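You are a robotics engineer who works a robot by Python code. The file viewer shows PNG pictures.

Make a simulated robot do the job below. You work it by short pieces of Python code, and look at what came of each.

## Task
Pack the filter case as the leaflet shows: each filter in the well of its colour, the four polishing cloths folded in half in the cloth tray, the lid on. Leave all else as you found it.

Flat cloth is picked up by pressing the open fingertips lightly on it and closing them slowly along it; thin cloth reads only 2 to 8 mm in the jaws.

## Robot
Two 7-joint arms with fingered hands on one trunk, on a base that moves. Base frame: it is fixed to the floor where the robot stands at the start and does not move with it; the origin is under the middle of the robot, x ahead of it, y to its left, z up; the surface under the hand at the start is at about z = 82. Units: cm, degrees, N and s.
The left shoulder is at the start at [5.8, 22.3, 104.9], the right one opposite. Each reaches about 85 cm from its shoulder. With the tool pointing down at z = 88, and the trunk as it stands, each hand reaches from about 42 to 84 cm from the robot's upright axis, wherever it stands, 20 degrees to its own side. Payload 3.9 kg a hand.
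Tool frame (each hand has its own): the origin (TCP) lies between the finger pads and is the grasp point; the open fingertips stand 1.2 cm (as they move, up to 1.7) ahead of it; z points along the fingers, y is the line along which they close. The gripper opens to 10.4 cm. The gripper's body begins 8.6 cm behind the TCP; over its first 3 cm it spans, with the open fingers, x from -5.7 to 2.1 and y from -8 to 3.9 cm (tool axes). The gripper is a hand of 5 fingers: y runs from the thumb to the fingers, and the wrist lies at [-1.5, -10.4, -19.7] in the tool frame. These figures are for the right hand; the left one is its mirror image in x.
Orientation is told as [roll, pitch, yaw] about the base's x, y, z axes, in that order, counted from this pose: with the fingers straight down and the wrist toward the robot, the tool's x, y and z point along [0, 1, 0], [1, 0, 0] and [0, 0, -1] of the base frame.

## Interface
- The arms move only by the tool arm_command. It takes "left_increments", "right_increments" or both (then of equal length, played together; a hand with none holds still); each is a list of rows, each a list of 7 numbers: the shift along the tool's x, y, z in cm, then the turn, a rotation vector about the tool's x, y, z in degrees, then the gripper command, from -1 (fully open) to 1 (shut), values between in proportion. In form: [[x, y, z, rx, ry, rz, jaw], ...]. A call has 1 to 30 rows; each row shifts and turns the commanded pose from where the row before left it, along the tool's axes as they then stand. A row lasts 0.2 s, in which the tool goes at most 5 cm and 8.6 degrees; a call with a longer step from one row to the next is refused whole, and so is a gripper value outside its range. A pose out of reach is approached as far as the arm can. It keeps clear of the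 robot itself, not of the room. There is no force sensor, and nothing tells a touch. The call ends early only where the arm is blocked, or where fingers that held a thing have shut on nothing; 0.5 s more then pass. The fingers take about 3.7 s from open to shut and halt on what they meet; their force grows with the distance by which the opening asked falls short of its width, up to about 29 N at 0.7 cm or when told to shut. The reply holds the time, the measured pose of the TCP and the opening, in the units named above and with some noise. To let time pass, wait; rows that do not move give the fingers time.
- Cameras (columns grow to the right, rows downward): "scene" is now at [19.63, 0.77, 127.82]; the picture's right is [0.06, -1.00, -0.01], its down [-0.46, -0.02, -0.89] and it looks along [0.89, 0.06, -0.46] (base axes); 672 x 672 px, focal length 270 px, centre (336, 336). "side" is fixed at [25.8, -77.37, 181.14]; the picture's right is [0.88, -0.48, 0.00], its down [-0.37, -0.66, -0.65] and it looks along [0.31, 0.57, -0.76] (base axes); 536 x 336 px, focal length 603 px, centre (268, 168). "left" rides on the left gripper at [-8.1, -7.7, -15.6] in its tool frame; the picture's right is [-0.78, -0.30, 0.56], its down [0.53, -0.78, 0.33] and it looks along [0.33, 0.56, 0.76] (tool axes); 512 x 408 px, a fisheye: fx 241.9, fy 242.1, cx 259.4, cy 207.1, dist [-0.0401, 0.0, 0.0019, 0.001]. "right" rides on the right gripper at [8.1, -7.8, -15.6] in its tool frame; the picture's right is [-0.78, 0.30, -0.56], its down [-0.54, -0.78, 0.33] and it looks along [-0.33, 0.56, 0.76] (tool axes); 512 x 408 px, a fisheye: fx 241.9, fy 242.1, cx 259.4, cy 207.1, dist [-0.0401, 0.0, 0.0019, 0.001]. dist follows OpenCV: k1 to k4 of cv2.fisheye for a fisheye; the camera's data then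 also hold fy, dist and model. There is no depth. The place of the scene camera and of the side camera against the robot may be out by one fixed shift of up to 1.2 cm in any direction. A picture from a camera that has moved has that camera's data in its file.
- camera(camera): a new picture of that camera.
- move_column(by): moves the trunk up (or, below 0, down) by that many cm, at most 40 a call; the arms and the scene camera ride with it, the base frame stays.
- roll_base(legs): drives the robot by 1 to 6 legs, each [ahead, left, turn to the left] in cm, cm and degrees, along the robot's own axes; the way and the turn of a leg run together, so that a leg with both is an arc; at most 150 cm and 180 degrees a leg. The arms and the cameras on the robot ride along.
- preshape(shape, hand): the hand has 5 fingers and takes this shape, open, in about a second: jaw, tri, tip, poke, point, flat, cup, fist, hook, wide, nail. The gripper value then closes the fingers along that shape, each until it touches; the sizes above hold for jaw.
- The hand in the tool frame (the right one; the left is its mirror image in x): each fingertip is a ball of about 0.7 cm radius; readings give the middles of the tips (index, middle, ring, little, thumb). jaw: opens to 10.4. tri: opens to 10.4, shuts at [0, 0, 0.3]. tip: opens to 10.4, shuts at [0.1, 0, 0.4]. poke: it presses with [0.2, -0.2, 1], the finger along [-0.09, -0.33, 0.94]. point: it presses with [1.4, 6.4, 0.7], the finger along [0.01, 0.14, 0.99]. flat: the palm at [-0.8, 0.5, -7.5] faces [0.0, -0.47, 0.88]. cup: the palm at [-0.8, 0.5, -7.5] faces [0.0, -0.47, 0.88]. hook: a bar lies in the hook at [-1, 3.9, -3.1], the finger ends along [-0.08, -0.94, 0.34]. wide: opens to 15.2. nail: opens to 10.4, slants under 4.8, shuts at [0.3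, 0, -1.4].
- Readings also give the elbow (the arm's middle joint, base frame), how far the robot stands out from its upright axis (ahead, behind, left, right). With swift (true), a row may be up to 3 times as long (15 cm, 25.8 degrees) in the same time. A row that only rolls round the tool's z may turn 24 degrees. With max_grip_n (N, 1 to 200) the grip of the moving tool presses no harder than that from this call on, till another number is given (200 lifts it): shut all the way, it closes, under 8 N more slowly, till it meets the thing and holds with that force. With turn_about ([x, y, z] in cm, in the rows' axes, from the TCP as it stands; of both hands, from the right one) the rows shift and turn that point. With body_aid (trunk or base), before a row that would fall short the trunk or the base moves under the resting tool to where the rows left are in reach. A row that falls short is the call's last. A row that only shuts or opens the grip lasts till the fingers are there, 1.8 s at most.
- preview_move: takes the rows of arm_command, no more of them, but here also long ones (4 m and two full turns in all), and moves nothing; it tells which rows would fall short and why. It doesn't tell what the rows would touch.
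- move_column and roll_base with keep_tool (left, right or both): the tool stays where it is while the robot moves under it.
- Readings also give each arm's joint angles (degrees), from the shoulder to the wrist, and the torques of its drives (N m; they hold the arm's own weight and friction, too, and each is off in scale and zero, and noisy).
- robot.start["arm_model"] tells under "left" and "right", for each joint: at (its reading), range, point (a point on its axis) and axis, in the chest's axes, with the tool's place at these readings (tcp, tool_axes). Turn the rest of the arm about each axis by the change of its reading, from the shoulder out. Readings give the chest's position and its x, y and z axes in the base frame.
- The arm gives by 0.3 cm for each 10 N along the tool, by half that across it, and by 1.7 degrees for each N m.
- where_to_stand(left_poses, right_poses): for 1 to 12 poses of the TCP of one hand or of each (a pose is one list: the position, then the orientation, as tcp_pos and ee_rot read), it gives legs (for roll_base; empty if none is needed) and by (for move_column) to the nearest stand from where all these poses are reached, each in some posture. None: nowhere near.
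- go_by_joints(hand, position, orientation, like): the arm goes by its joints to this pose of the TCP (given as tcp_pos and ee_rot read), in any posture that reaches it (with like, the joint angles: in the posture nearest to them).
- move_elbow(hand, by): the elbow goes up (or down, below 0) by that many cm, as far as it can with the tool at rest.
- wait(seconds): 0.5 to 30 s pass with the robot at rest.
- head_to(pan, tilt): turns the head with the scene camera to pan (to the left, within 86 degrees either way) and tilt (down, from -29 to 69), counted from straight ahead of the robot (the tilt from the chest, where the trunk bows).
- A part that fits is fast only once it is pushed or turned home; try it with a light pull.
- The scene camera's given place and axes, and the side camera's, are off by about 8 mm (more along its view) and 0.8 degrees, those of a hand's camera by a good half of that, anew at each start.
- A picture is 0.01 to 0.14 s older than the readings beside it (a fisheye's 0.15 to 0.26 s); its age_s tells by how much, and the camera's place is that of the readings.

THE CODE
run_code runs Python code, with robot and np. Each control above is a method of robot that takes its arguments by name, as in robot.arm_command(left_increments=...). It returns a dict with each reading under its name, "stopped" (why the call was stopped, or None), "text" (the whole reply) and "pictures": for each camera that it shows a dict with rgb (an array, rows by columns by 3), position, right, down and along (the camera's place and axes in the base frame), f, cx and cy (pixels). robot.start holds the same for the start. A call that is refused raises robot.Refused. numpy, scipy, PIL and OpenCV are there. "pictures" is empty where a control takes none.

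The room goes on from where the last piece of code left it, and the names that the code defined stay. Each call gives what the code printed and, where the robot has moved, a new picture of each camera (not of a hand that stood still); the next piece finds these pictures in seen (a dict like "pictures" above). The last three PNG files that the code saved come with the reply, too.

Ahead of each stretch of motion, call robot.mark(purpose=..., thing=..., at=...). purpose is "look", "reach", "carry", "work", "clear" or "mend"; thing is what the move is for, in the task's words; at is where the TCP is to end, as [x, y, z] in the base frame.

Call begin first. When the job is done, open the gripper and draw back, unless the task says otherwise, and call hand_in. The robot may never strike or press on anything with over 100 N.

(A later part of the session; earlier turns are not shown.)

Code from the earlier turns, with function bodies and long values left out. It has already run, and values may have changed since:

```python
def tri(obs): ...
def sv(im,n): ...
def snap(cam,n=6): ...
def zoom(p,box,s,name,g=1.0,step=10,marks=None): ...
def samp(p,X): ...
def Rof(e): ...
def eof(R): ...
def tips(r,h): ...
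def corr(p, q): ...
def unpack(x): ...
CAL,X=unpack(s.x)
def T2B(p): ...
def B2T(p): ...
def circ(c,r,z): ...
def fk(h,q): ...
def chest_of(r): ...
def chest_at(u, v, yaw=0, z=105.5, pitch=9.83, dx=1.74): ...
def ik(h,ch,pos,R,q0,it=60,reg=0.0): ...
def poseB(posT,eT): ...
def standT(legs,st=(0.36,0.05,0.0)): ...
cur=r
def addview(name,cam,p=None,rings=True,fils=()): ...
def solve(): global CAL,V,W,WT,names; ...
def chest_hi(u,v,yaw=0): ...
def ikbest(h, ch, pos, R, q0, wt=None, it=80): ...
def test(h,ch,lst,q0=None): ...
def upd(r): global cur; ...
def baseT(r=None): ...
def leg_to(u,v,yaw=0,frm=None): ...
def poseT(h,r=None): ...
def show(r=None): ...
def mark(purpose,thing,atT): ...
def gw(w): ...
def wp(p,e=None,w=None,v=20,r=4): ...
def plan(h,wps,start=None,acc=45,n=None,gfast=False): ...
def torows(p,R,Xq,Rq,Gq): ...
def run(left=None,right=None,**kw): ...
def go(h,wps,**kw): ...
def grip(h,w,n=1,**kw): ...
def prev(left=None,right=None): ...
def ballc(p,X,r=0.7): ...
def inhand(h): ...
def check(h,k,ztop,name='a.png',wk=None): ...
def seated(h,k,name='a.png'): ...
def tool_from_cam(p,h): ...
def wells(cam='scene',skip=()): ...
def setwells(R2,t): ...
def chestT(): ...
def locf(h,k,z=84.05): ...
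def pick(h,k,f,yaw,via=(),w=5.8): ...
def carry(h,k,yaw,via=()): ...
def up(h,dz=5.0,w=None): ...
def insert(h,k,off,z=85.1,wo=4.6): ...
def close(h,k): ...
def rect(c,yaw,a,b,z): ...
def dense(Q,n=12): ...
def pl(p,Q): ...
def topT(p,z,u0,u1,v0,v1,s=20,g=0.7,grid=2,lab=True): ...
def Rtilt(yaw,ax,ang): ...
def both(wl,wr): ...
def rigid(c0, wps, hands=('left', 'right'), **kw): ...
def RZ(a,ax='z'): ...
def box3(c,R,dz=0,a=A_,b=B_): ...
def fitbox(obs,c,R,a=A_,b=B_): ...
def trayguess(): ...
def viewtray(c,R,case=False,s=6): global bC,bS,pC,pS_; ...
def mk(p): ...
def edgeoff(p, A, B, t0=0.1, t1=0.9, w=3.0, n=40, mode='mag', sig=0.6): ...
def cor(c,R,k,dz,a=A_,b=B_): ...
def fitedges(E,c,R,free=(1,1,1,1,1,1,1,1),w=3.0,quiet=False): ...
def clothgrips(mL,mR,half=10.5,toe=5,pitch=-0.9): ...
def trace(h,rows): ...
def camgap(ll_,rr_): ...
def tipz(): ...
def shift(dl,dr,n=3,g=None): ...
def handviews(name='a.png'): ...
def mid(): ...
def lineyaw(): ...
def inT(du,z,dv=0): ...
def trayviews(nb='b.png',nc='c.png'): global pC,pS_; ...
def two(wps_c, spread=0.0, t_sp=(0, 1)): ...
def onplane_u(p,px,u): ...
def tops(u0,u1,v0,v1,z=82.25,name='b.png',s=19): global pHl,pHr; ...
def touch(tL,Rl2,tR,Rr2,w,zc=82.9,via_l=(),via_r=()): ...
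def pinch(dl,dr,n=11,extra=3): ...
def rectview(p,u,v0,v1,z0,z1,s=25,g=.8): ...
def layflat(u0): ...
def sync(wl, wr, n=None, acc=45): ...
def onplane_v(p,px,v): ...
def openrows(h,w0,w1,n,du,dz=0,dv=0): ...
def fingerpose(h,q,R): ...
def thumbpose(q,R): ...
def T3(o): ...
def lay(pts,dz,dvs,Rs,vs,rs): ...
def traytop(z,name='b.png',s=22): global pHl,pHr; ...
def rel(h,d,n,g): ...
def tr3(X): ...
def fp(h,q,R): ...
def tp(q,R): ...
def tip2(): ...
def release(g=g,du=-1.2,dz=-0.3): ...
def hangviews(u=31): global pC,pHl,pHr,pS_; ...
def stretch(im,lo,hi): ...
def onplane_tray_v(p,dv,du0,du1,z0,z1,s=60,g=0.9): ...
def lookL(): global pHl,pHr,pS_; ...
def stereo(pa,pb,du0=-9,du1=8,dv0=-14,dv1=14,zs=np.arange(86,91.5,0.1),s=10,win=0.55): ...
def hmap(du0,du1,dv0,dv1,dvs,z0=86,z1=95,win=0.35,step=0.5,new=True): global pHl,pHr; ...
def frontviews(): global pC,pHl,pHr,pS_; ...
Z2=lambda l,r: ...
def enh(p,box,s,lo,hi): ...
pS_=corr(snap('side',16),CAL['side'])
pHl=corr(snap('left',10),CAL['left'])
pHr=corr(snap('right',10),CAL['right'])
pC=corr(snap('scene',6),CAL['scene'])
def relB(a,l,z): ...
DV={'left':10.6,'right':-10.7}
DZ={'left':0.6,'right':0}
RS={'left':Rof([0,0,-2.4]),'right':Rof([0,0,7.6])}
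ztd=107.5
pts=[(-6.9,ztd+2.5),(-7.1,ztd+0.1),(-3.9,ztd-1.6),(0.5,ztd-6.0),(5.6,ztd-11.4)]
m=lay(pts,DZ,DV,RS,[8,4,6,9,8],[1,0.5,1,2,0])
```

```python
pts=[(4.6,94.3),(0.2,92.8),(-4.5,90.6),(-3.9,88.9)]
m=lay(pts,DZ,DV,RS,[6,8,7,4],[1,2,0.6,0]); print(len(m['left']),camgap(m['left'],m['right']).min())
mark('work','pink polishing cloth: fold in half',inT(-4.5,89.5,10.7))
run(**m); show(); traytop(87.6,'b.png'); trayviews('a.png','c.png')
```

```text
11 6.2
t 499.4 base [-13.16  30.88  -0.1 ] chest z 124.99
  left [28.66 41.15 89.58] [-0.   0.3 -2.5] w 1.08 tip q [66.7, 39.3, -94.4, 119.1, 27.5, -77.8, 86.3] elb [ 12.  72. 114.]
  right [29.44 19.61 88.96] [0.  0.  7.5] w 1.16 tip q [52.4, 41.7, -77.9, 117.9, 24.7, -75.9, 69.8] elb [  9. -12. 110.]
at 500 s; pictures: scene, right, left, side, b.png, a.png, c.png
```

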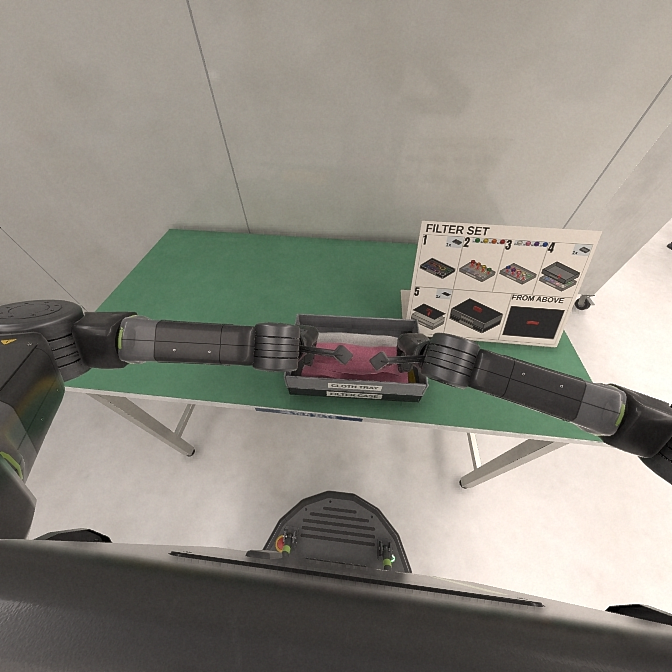

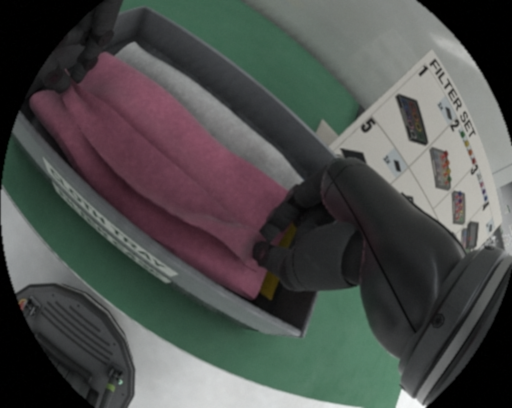

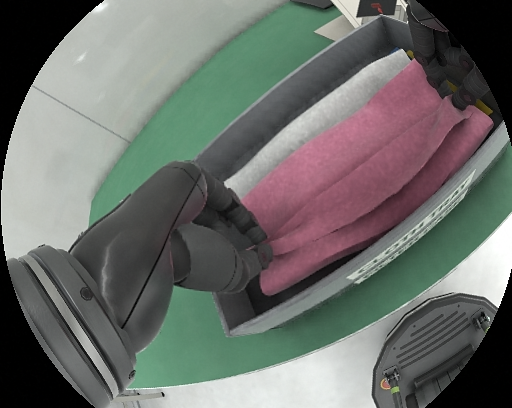

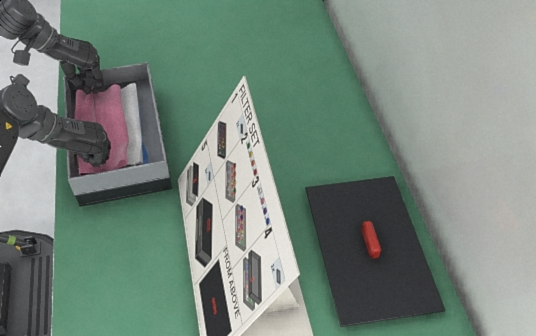

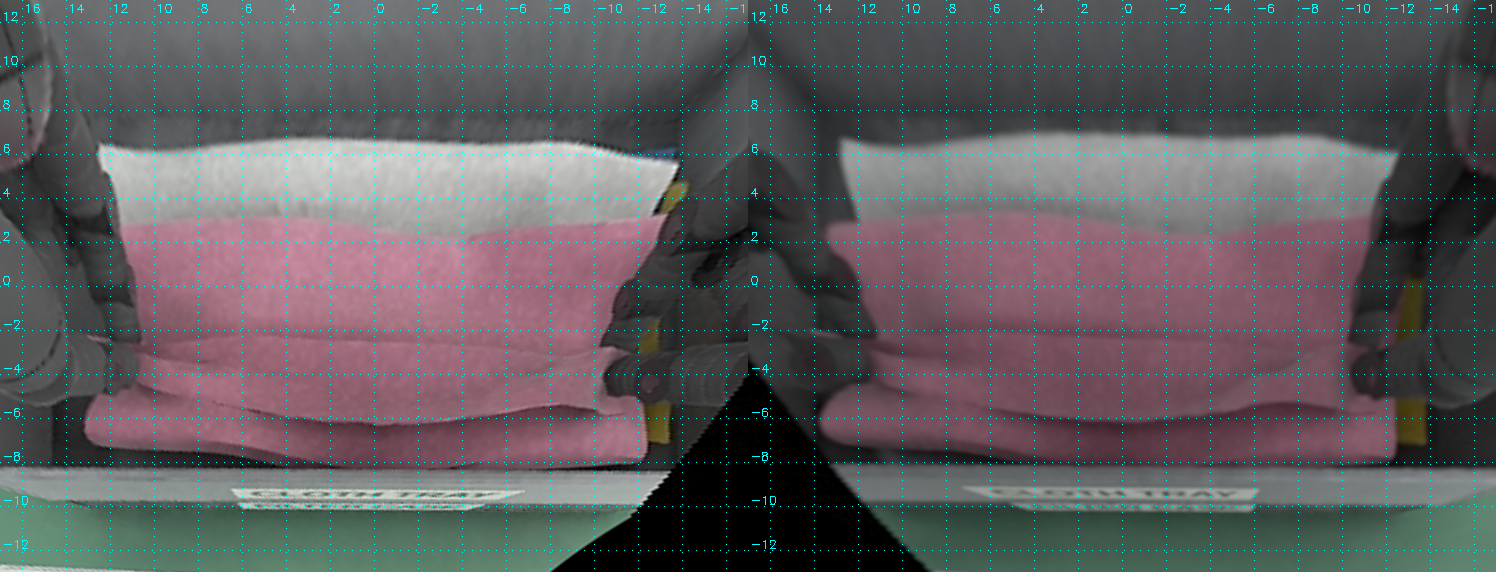

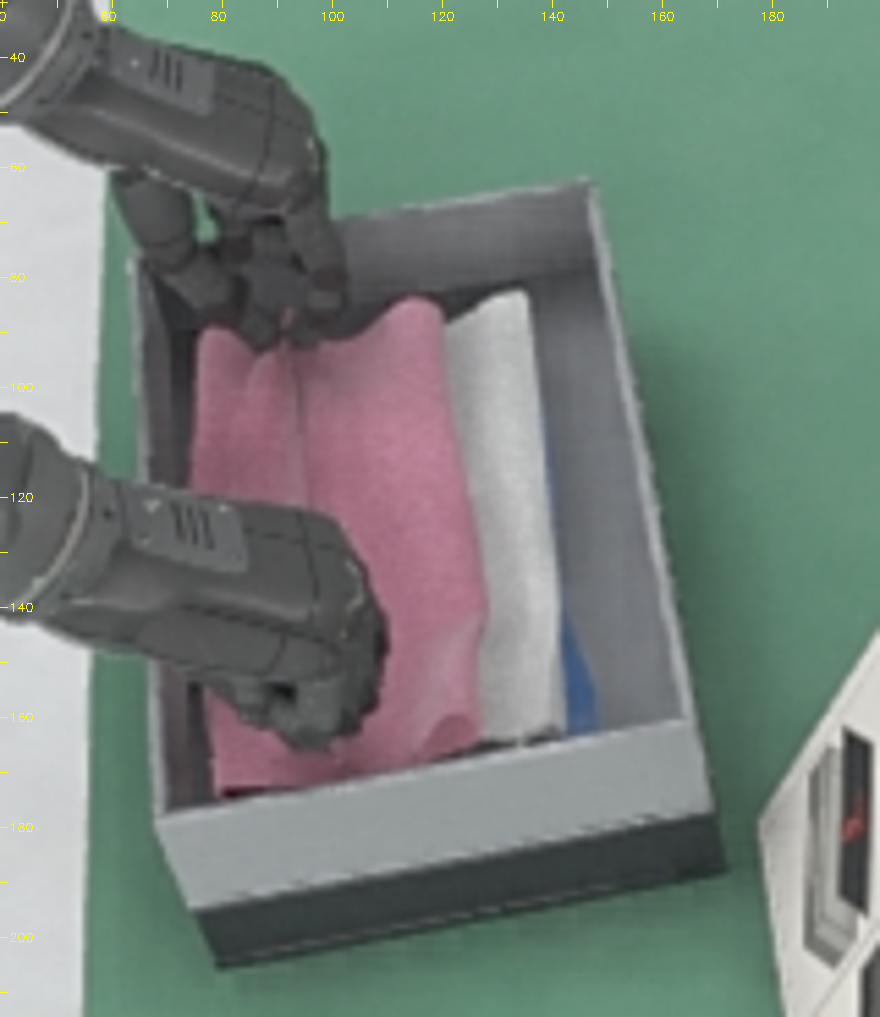

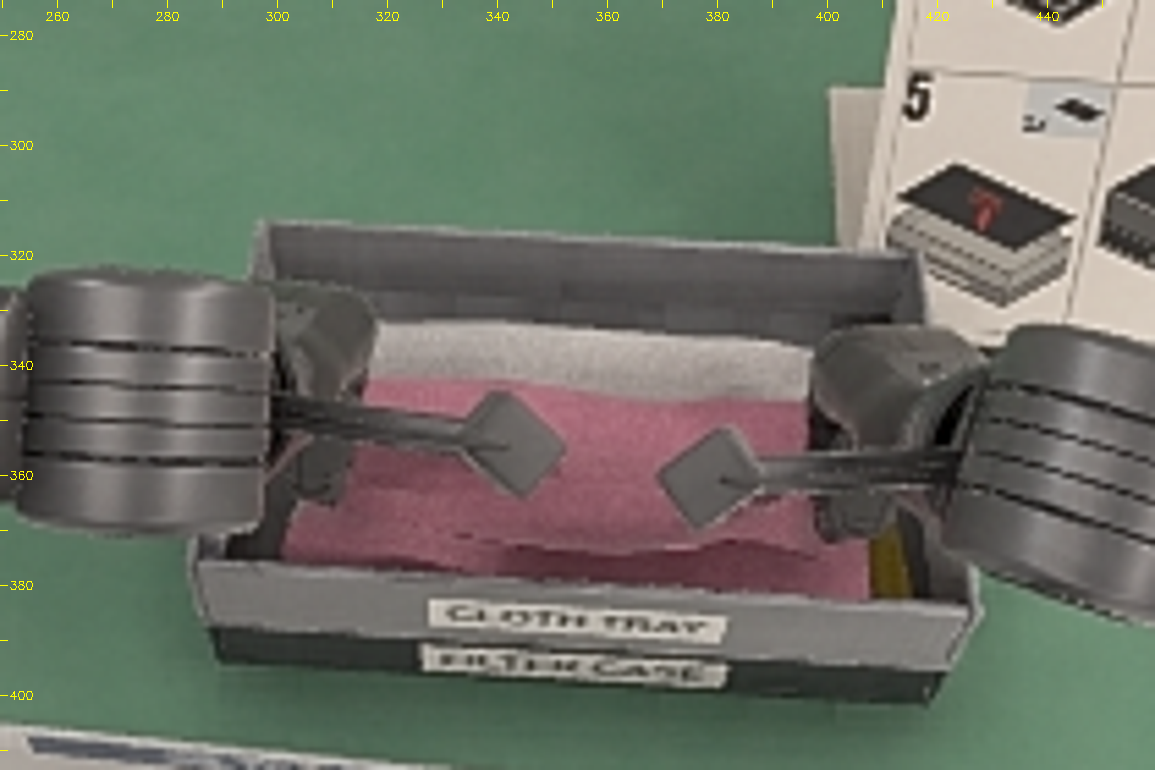

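```python
pS_=corr(snap('side',16),CAL['side'])
sv(np.vstack([onplane_tray_v(pS_,12.7,-10,8,85.5,92),onplane_tray_v(pS_,-12.3,-10,8,85.5,92)]),'a.png')
im=hmap(-9,5,-13,14,(12.5,12,11,10,8,6,4,2,0,-2,-4,-6,-8,-10,-11,-12),z1=91.5,z0=85.8,win=0.4,step=0.5)
sv(np.hstack([zoom(pHl,(235,215,355,315),6.5,None,0.8),zoom(pHr,(180,215,300,315),6.5,None,0.8)]),'b.png')
sv(np.hstack([zoom(pHr,(10,40,130,160),6.5,None,0.8),zoom(pHl,(392,40,512,160),6.5,None,0.8)]),'c.png')
```

```text
12.5   12.0   11.0   10.0    8.0    6.0    4.0    2.0    0.0   -2.0   -4.0   -6.0   -8.0  -10.0  -11.0  -12.0 
  4.5    .      .    88.7   88.9   89.2   89.3   89.4   89.4   89.3   89.2   89.2   89.2   89.1   88.8   88.7     .  
  4.0    .      .    88.8   89.2   89.4   89.5   89.8   89.9   89.8   89.6   90.0   89.8   89.3   90.8     .      .  
  3.5    .      .    88.8   89.4   89.7   89.8   90.0   90.3   90.2   90.1   90.3   90.1     .    90.3     .      .  
  3.0    .      .    88.8     .    90.1   90.1   90.3   90.6   90.7   90.6   90.5   90.5     .    90.3     .      .  
  2.5    .      .    88.3     .    90.5     .    90.6   90.9   91.1   91.1   90.8   90.9     .    90.4   90.4     .  
  2.0    .      .      .      .    91.0     .      .    91.2   91.4   91.4   87.0   91.3     .    90.5     .      .  
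  1.5    .      .      .      .    91.4   88.7     .    90.2   91.5   91.5   87.1     .      .    90.4     .      .  
  1.0    .      .      .      .    88.5   88.8     .    90.3   87.8   87.5   87.0     .    89.7     .      .      .  
  0.5    .      .      .      .      .    91.0   90.7   90.6   87.6     .    86.8   86.8     .      .      .      .  
  0.0    .      .      .      .      .      .    88.4   91.1   87.6     .    86.7   86.7     .      .      .      .  
 -0.5    .      .      .      .      .      .    88.5     .    87.6     .    86.7     .    86.8     .      .      .  
 -1.0  86.5     .      .      .      .      .      .    88.0   87.6     .    86.8   86.6   86.7   88.4     .      .  
 -1.5    .      .      .    89.4     .    88.6   88.5   88.2   87.7     .      .    86.7   86.6   88.4     .      .  
 -2.0    .      .    90.8   89.4     .    88.9   88.6   88.3   88.0     .      .    86.8     .    88.4     .      .  
 -2.5    .      .    90.4   88.9     .      .    88.8   88.6   88.4     .      .      .      .    88.0     .      .  
 -3.0    .      .    89.0   87.0     .    90.1   90.1   89.4   89.2     .      .      .      .      .      .      .  
 -3.5    .      .      .    87.4   87.3   90.3   90.6   90.1   89.7   90.0   89.6     .      .    88.1     .      .  
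 -4.0    .      .      .    88.7   87.4   88.6   91.1   90.9   90.3   88.3   88.4   89.1     .    87.9     .      .  
 -4.5    .      .      .    88.0   87.5   88.5   91.5   91.5   88.2   91.2   88.2   89.4   88.6   85.9   87.5   86.4 
 -5.0  86.0     .    86.5   88.2   88.8   88.5   85.8   88.1   88.2   91.5   88.3   89.6   88.5   86.5   87.3   86.9 
 -5.5  86.2   86.3   86.5   88.5   88.8   88.5   85.8   88.2   88.2   88.2   88.5   89.5   89.0   87.2   87.5   87.2 
 -6.0  86.6   86.8   86.0   86.4   85.8   88.5   85.8   86.6   88.3   88.7   89.1   89.8   89.0   87.3   87.6   87.3 
 -6.5  87.1   88.7   88.7   88.8   86.4   86.3   86.2   87.7   88.9   89.5   89.4   90.2   89.2   87.3   87.6   87.4 
 -7.0  87.4   87.9   88.8   89.2   88.9   88.6   87.4   88.0   90.5   89.9   89.7   90.6   87.8   87.5   87.7   87.4 
 -7.5  87.4   87.7   88.7   89.7   88.9   88.8   88.6   89.9   91.0   90.2   90.1   91.3   89.3   88.7   88.0   87.5 
 -8.0    .    90.1   88.5   89.6   91.5   91.5   89.0   90.7   90.8   90.6   90.3   90.8   90.5   89.0   88.2   87.7 
 -8.5  85.8     .    88.3   89.6   91.5   91.5   90.9   90.7   90.7   90.6   90.3   90.8   91.0   89.1   88.5   88.0
at 500 s; pictures: a.png, b.png, c.png
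```

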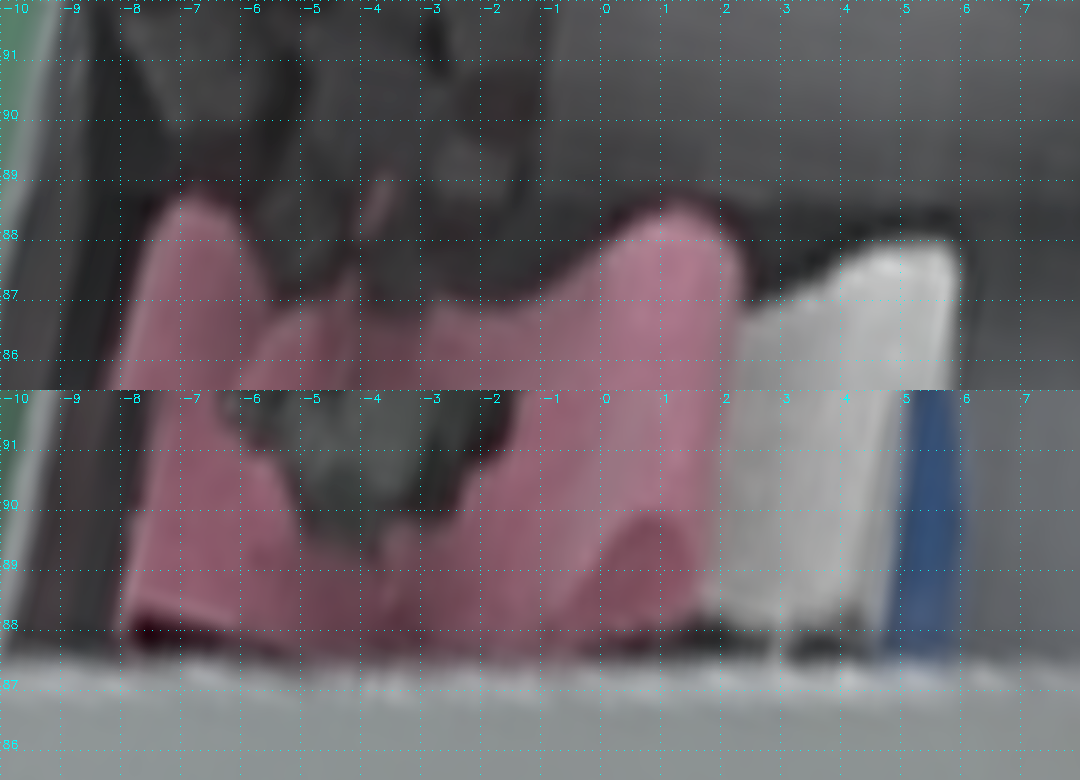

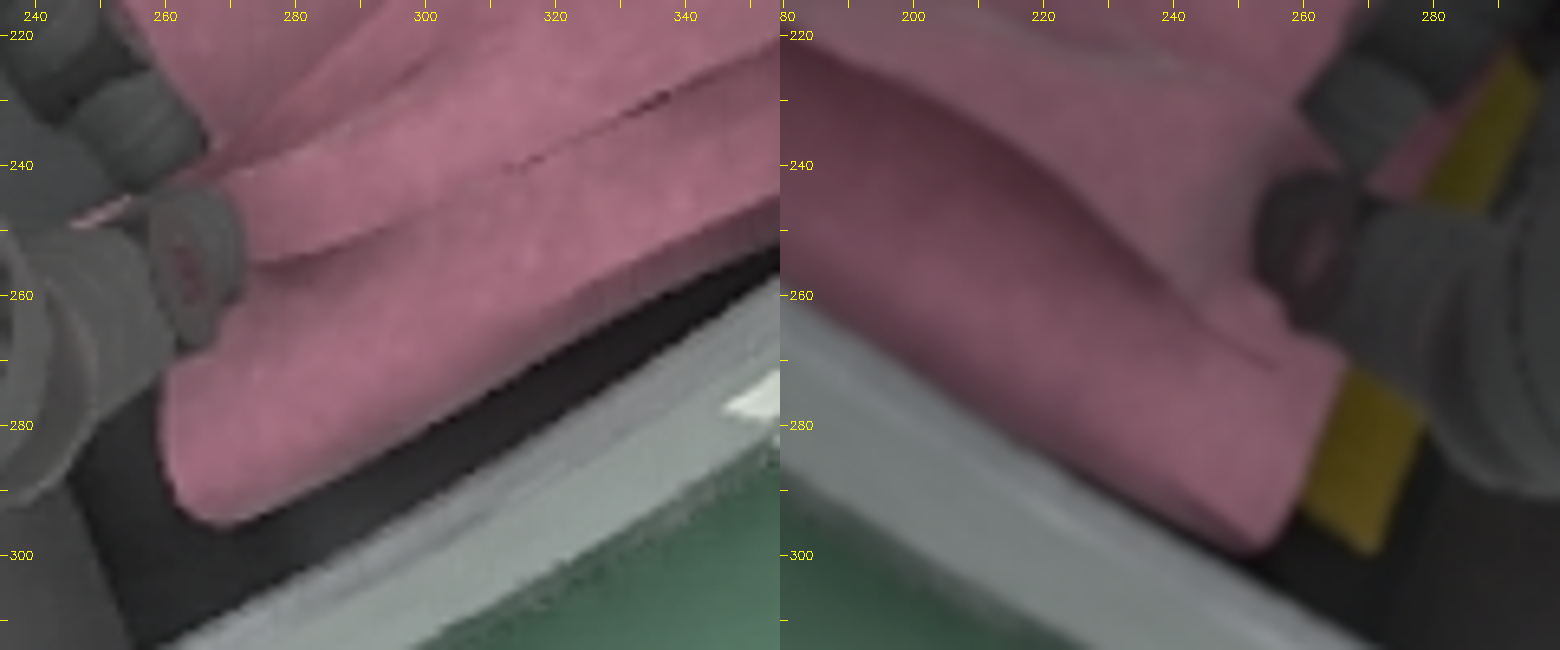

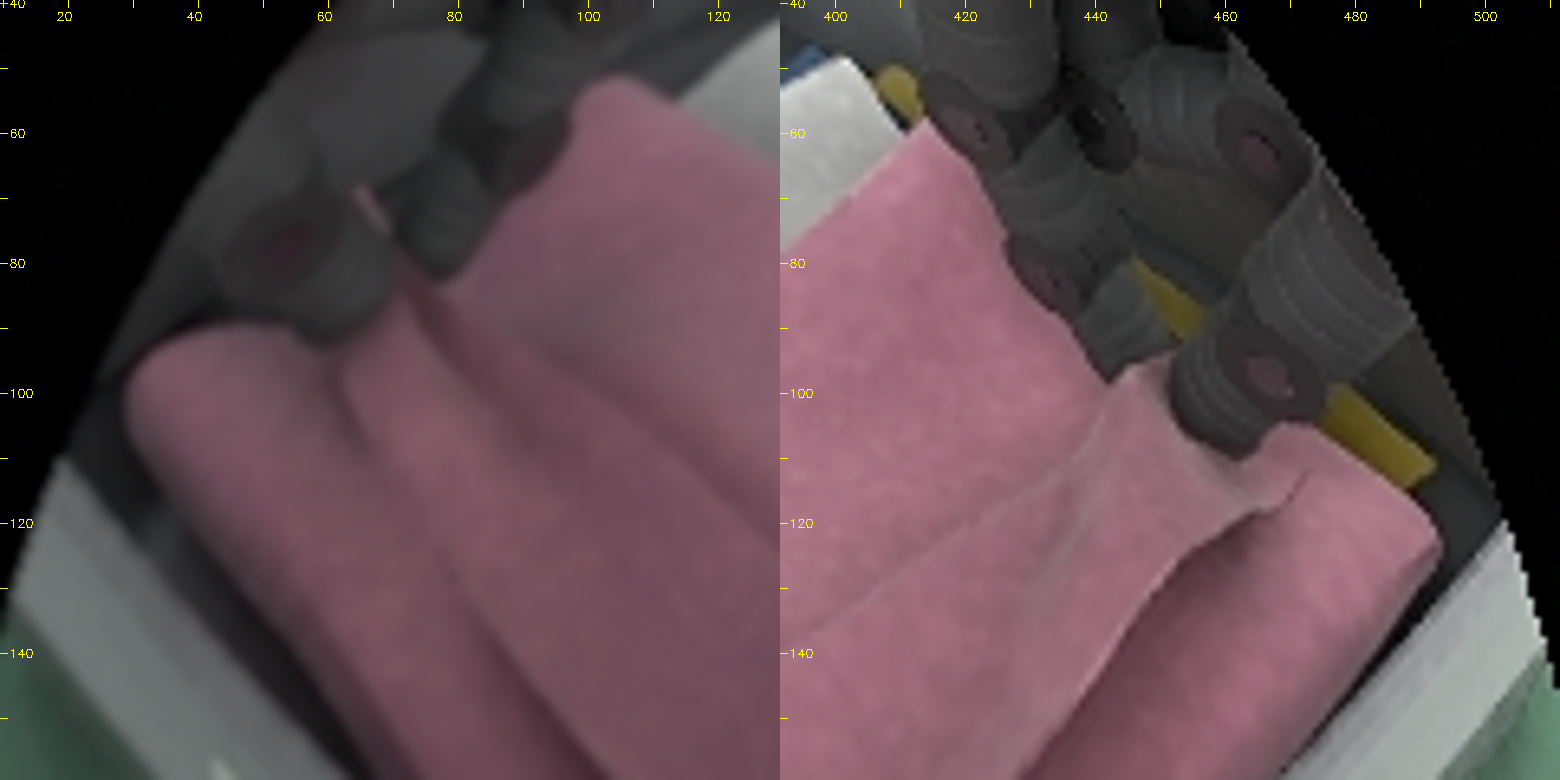

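```python
pts=[(-1.5,93.0),(3.0,98.0),(5.2,99.6),(7.2,96.4)]
m=lay(pts,DZ,DV,RS,[8,8,6,6],[2,1.5,1,0]); print(len(m['left']),camgap(m['left'],m['right']).min())
mark('mend','pink polishing cloth: flatten its lower half',inT(6.6,97.0,10.7))
run(**m); show(); traytop(87.0,'b.png'); trayviews('a.png','c.png')
```

```text
13 6.2
t 502.6 base [-13.16  30.88  -0.1 ] chest z 125.07
  left [39.74 41.65 96.91] [-0.  -0.1 -2.5] w 1.08 tip q [77.2, 35.2, -88.0, 101.6, 43.6, -72.0, 70.7] elb [ 15.  70. 119.]
  right [40.52 20.16 96.41] [0.  0.1 7.5] w 1.16 tip q [65.5, 34.2, -72.6, 99.4, 40.1, -74.1, 56.4] elb [ 14.  -8. 114.]
at 503 s; pictures: scene, right, left, side, b.png, a.png, c.png
```

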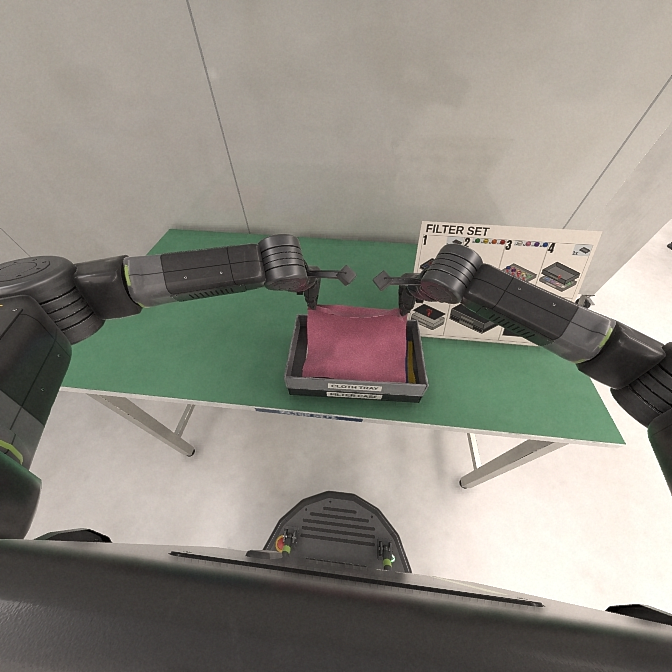

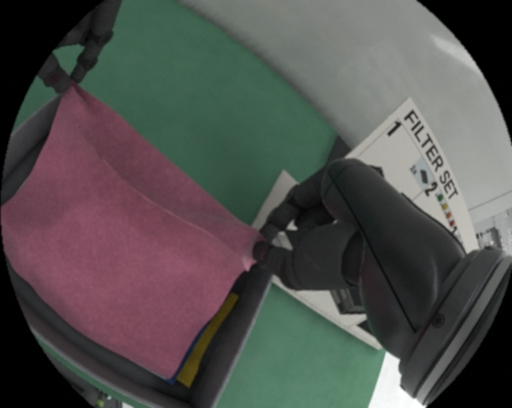

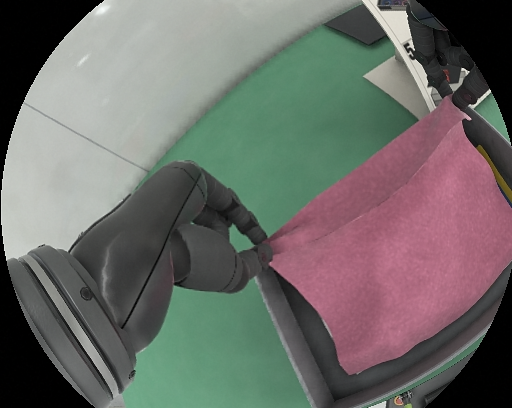

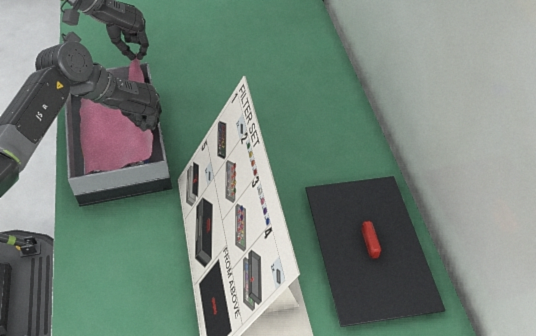

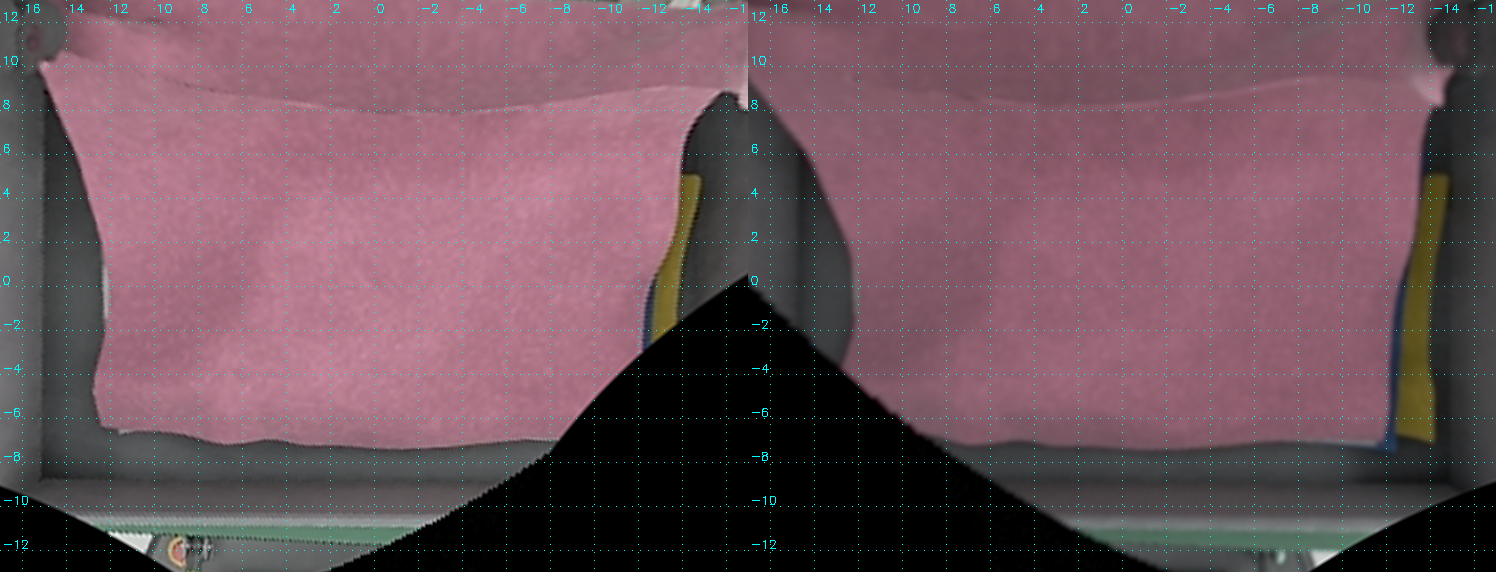

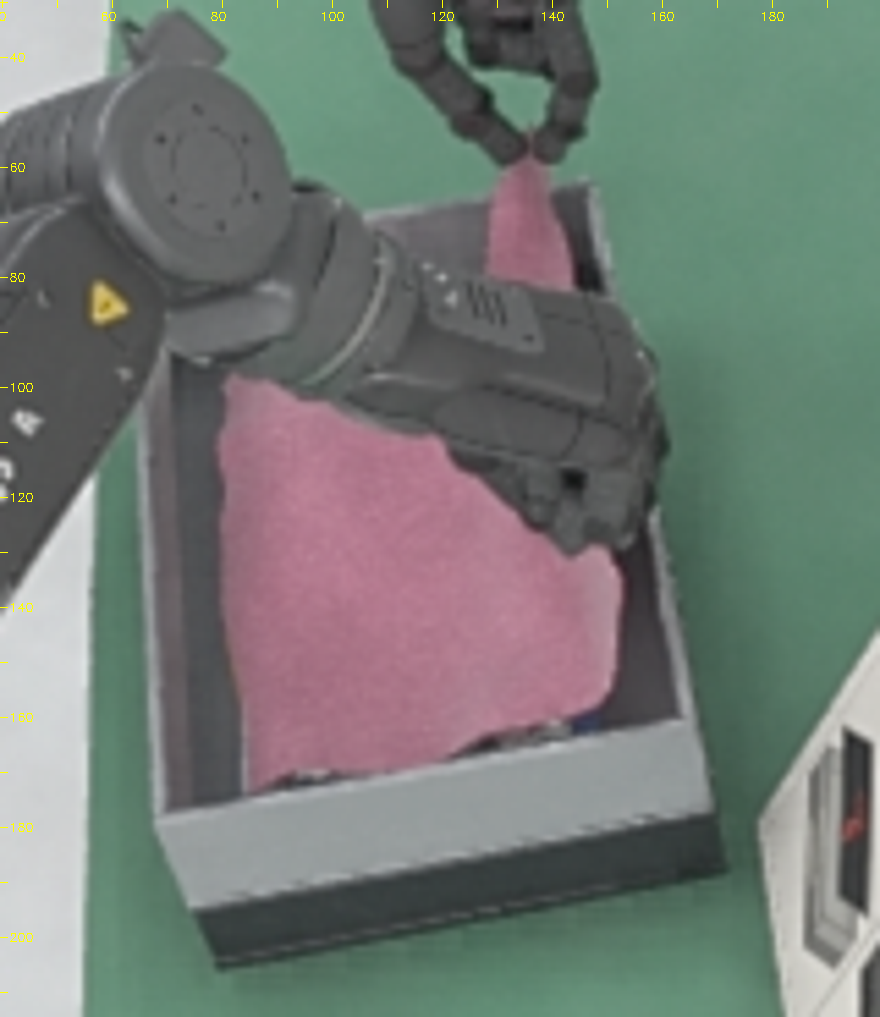

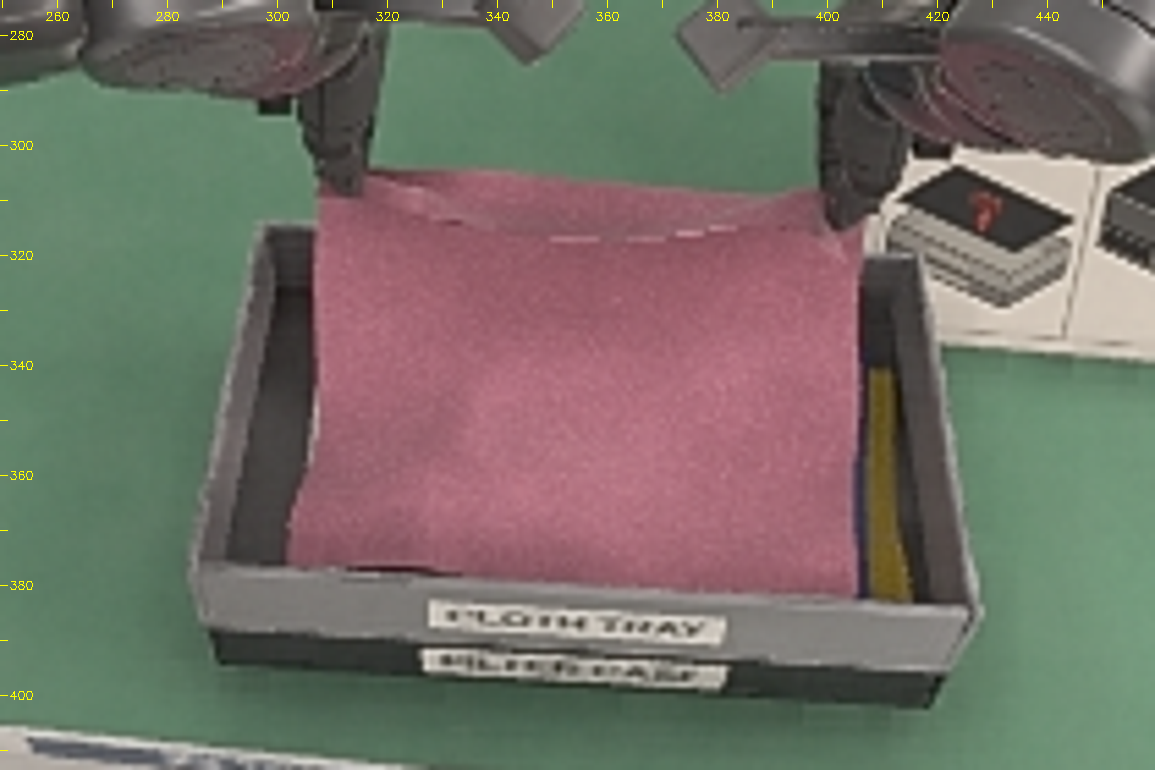

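```python
pts=[(4.2,95.0),(0.3,92.6),(-1.9,90.4),(-2.3,89.2)]
m=lay(pts,DZ,DV,RS,[4,4,4,3],[1.5,1.5,0.6,0]); print(len(m['left']),camgap(m['left'],m['right']).min())
mark('work','pink polishing cloth: fold in half',inT(-2.9,89.8,10.7))
run(**m); show(); traytop(87.4,'b.png'); trayviews('a.png','c.png')
```

```text
17 6.2
t 506.8 base [-13.16  30.88  -0.1 ] chest z 125.02
  left [30.37 41.09 89.87] [ 0.  -0.1 -2. ] w 1.08 tip q [67.3, 38.4, -93.5, 116.2, 28.5, -76.6, 84.9] elb [ 13.  72. 114.]
  right [31.08 19.63 89.15] [0. 0. 8.] w 1.16 tip q [53.8, 40.9, -77.6, 114.9, 26.5, -74.1, 67.8] elb [  9. -11. 110.]
at 507 s; pictures: scene, right, left, side, b.png, a.png, c.png
```

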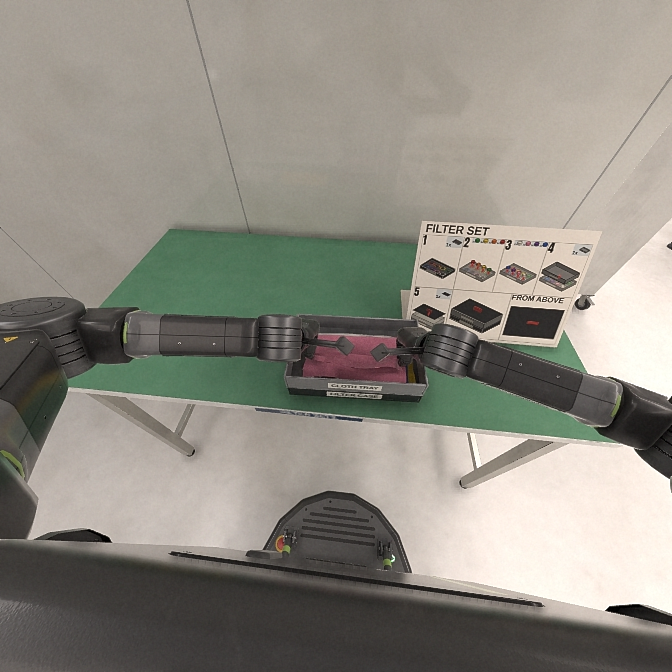

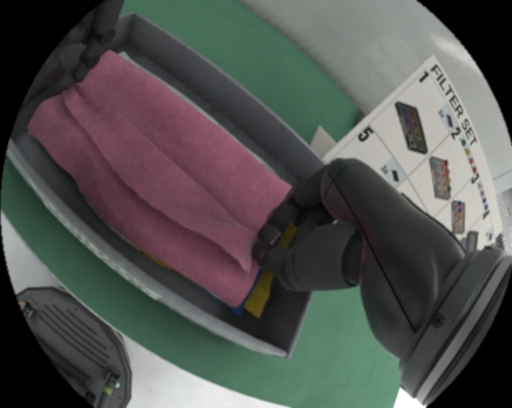

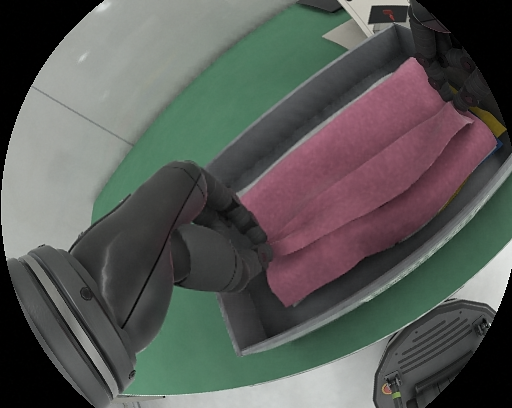

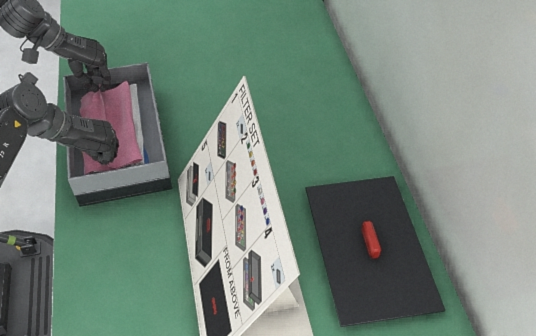

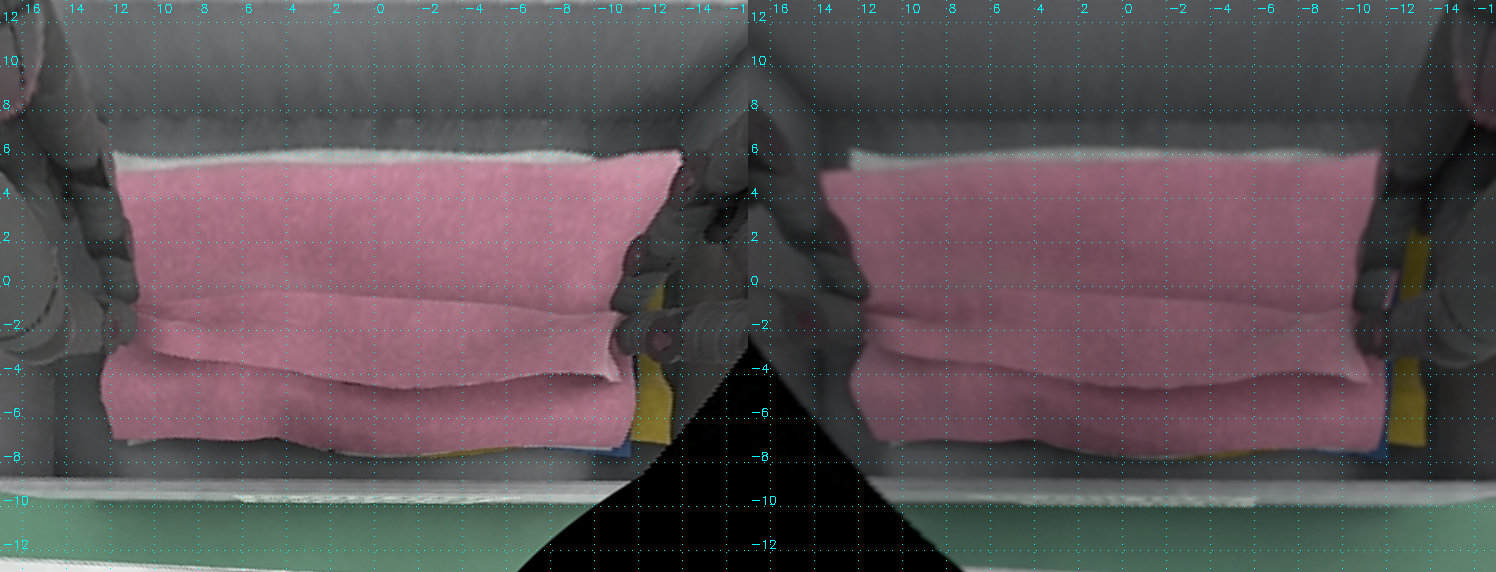

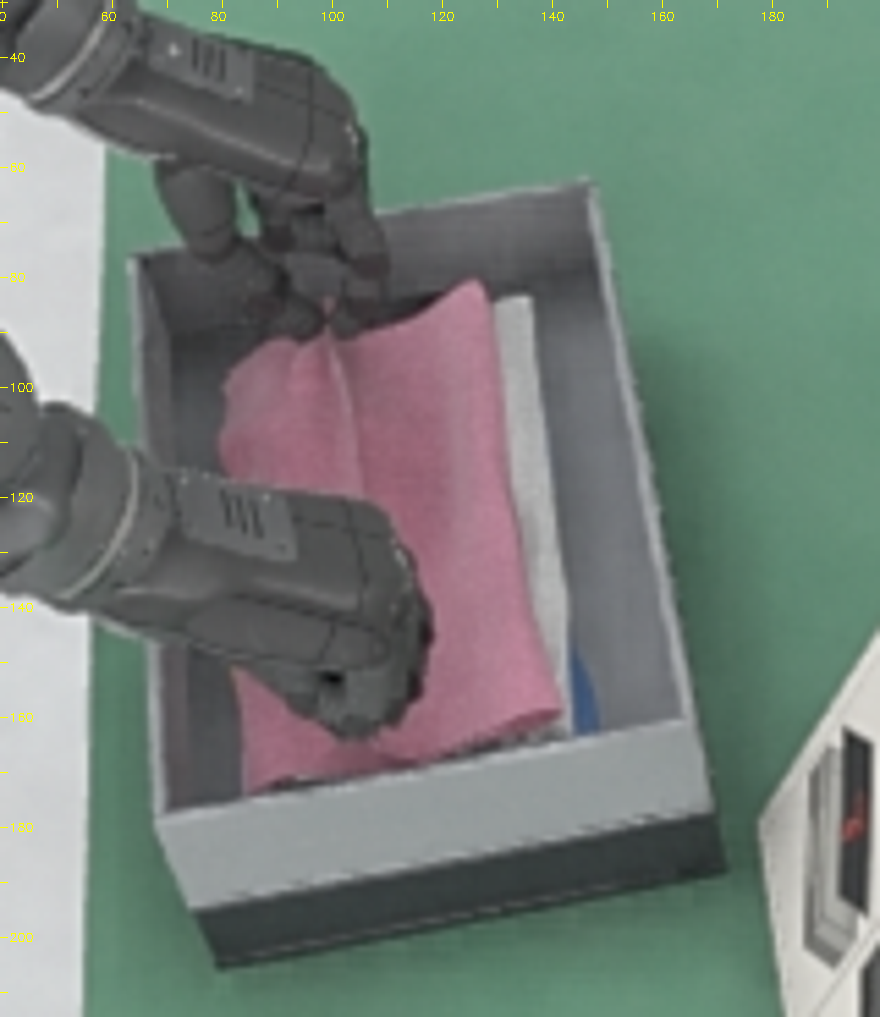

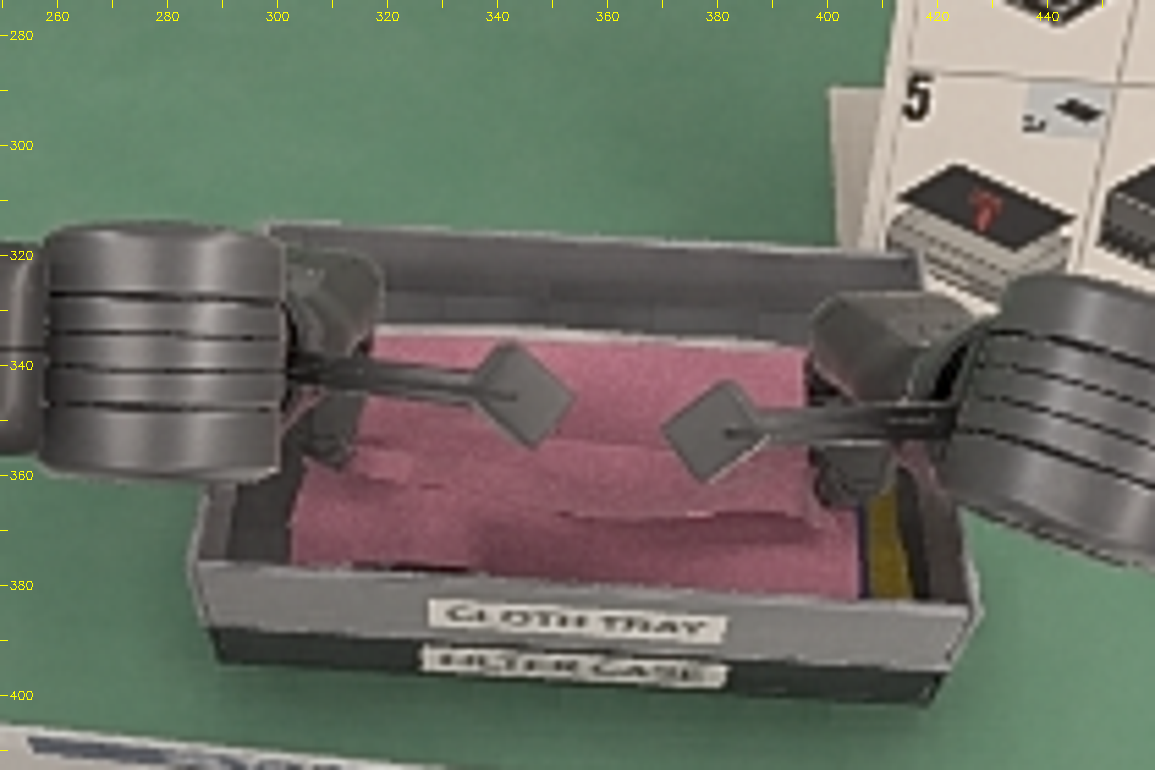

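```python
m=lay([(-3.2,89.3)],DZ,DV,RS,[2.5],[0]); g_=gw(3.6)
for h in m: m[h]=m[h]+rel(h,[-0.7,0,-0.2],6,g_)+rel(h,[0,0,0.6],1,g_)+rel(h,[0.1,0,1.4],1,g_)+rel(h,[0.7,0,4.0],2,g_)+rel(h,[0.2,0,1.0],1,g_)
mark('clear','pink polishing cloth',inT(-3.5,96.7,10.7))
run(**m); show(); traytop(87.6,'b.png'); trayviews('a.png','c.png')
```

```text
t 509.9 base [-13.16  30.88  -0.1 ] chest z 125.05
  left [29.62 41.21 96.74] [-0.  -0.1 -2.5] w 3.76 tip q [74.1, 40.3, -89.2, 122.9, 37.7, -82.9, 82.9] elb [ 13.  73. 118.]
  right [30.37 19.66 96.16] [0.1 0.1 7.5] w 3.74 tip q [60.1, 41.9, -73.5, 121.7, 34.8, -83.0, 67.5] elb [ 11. -12. 113.]
at 510 s; pictures: scene, right, left, side, b.png, a.png, c.png
```

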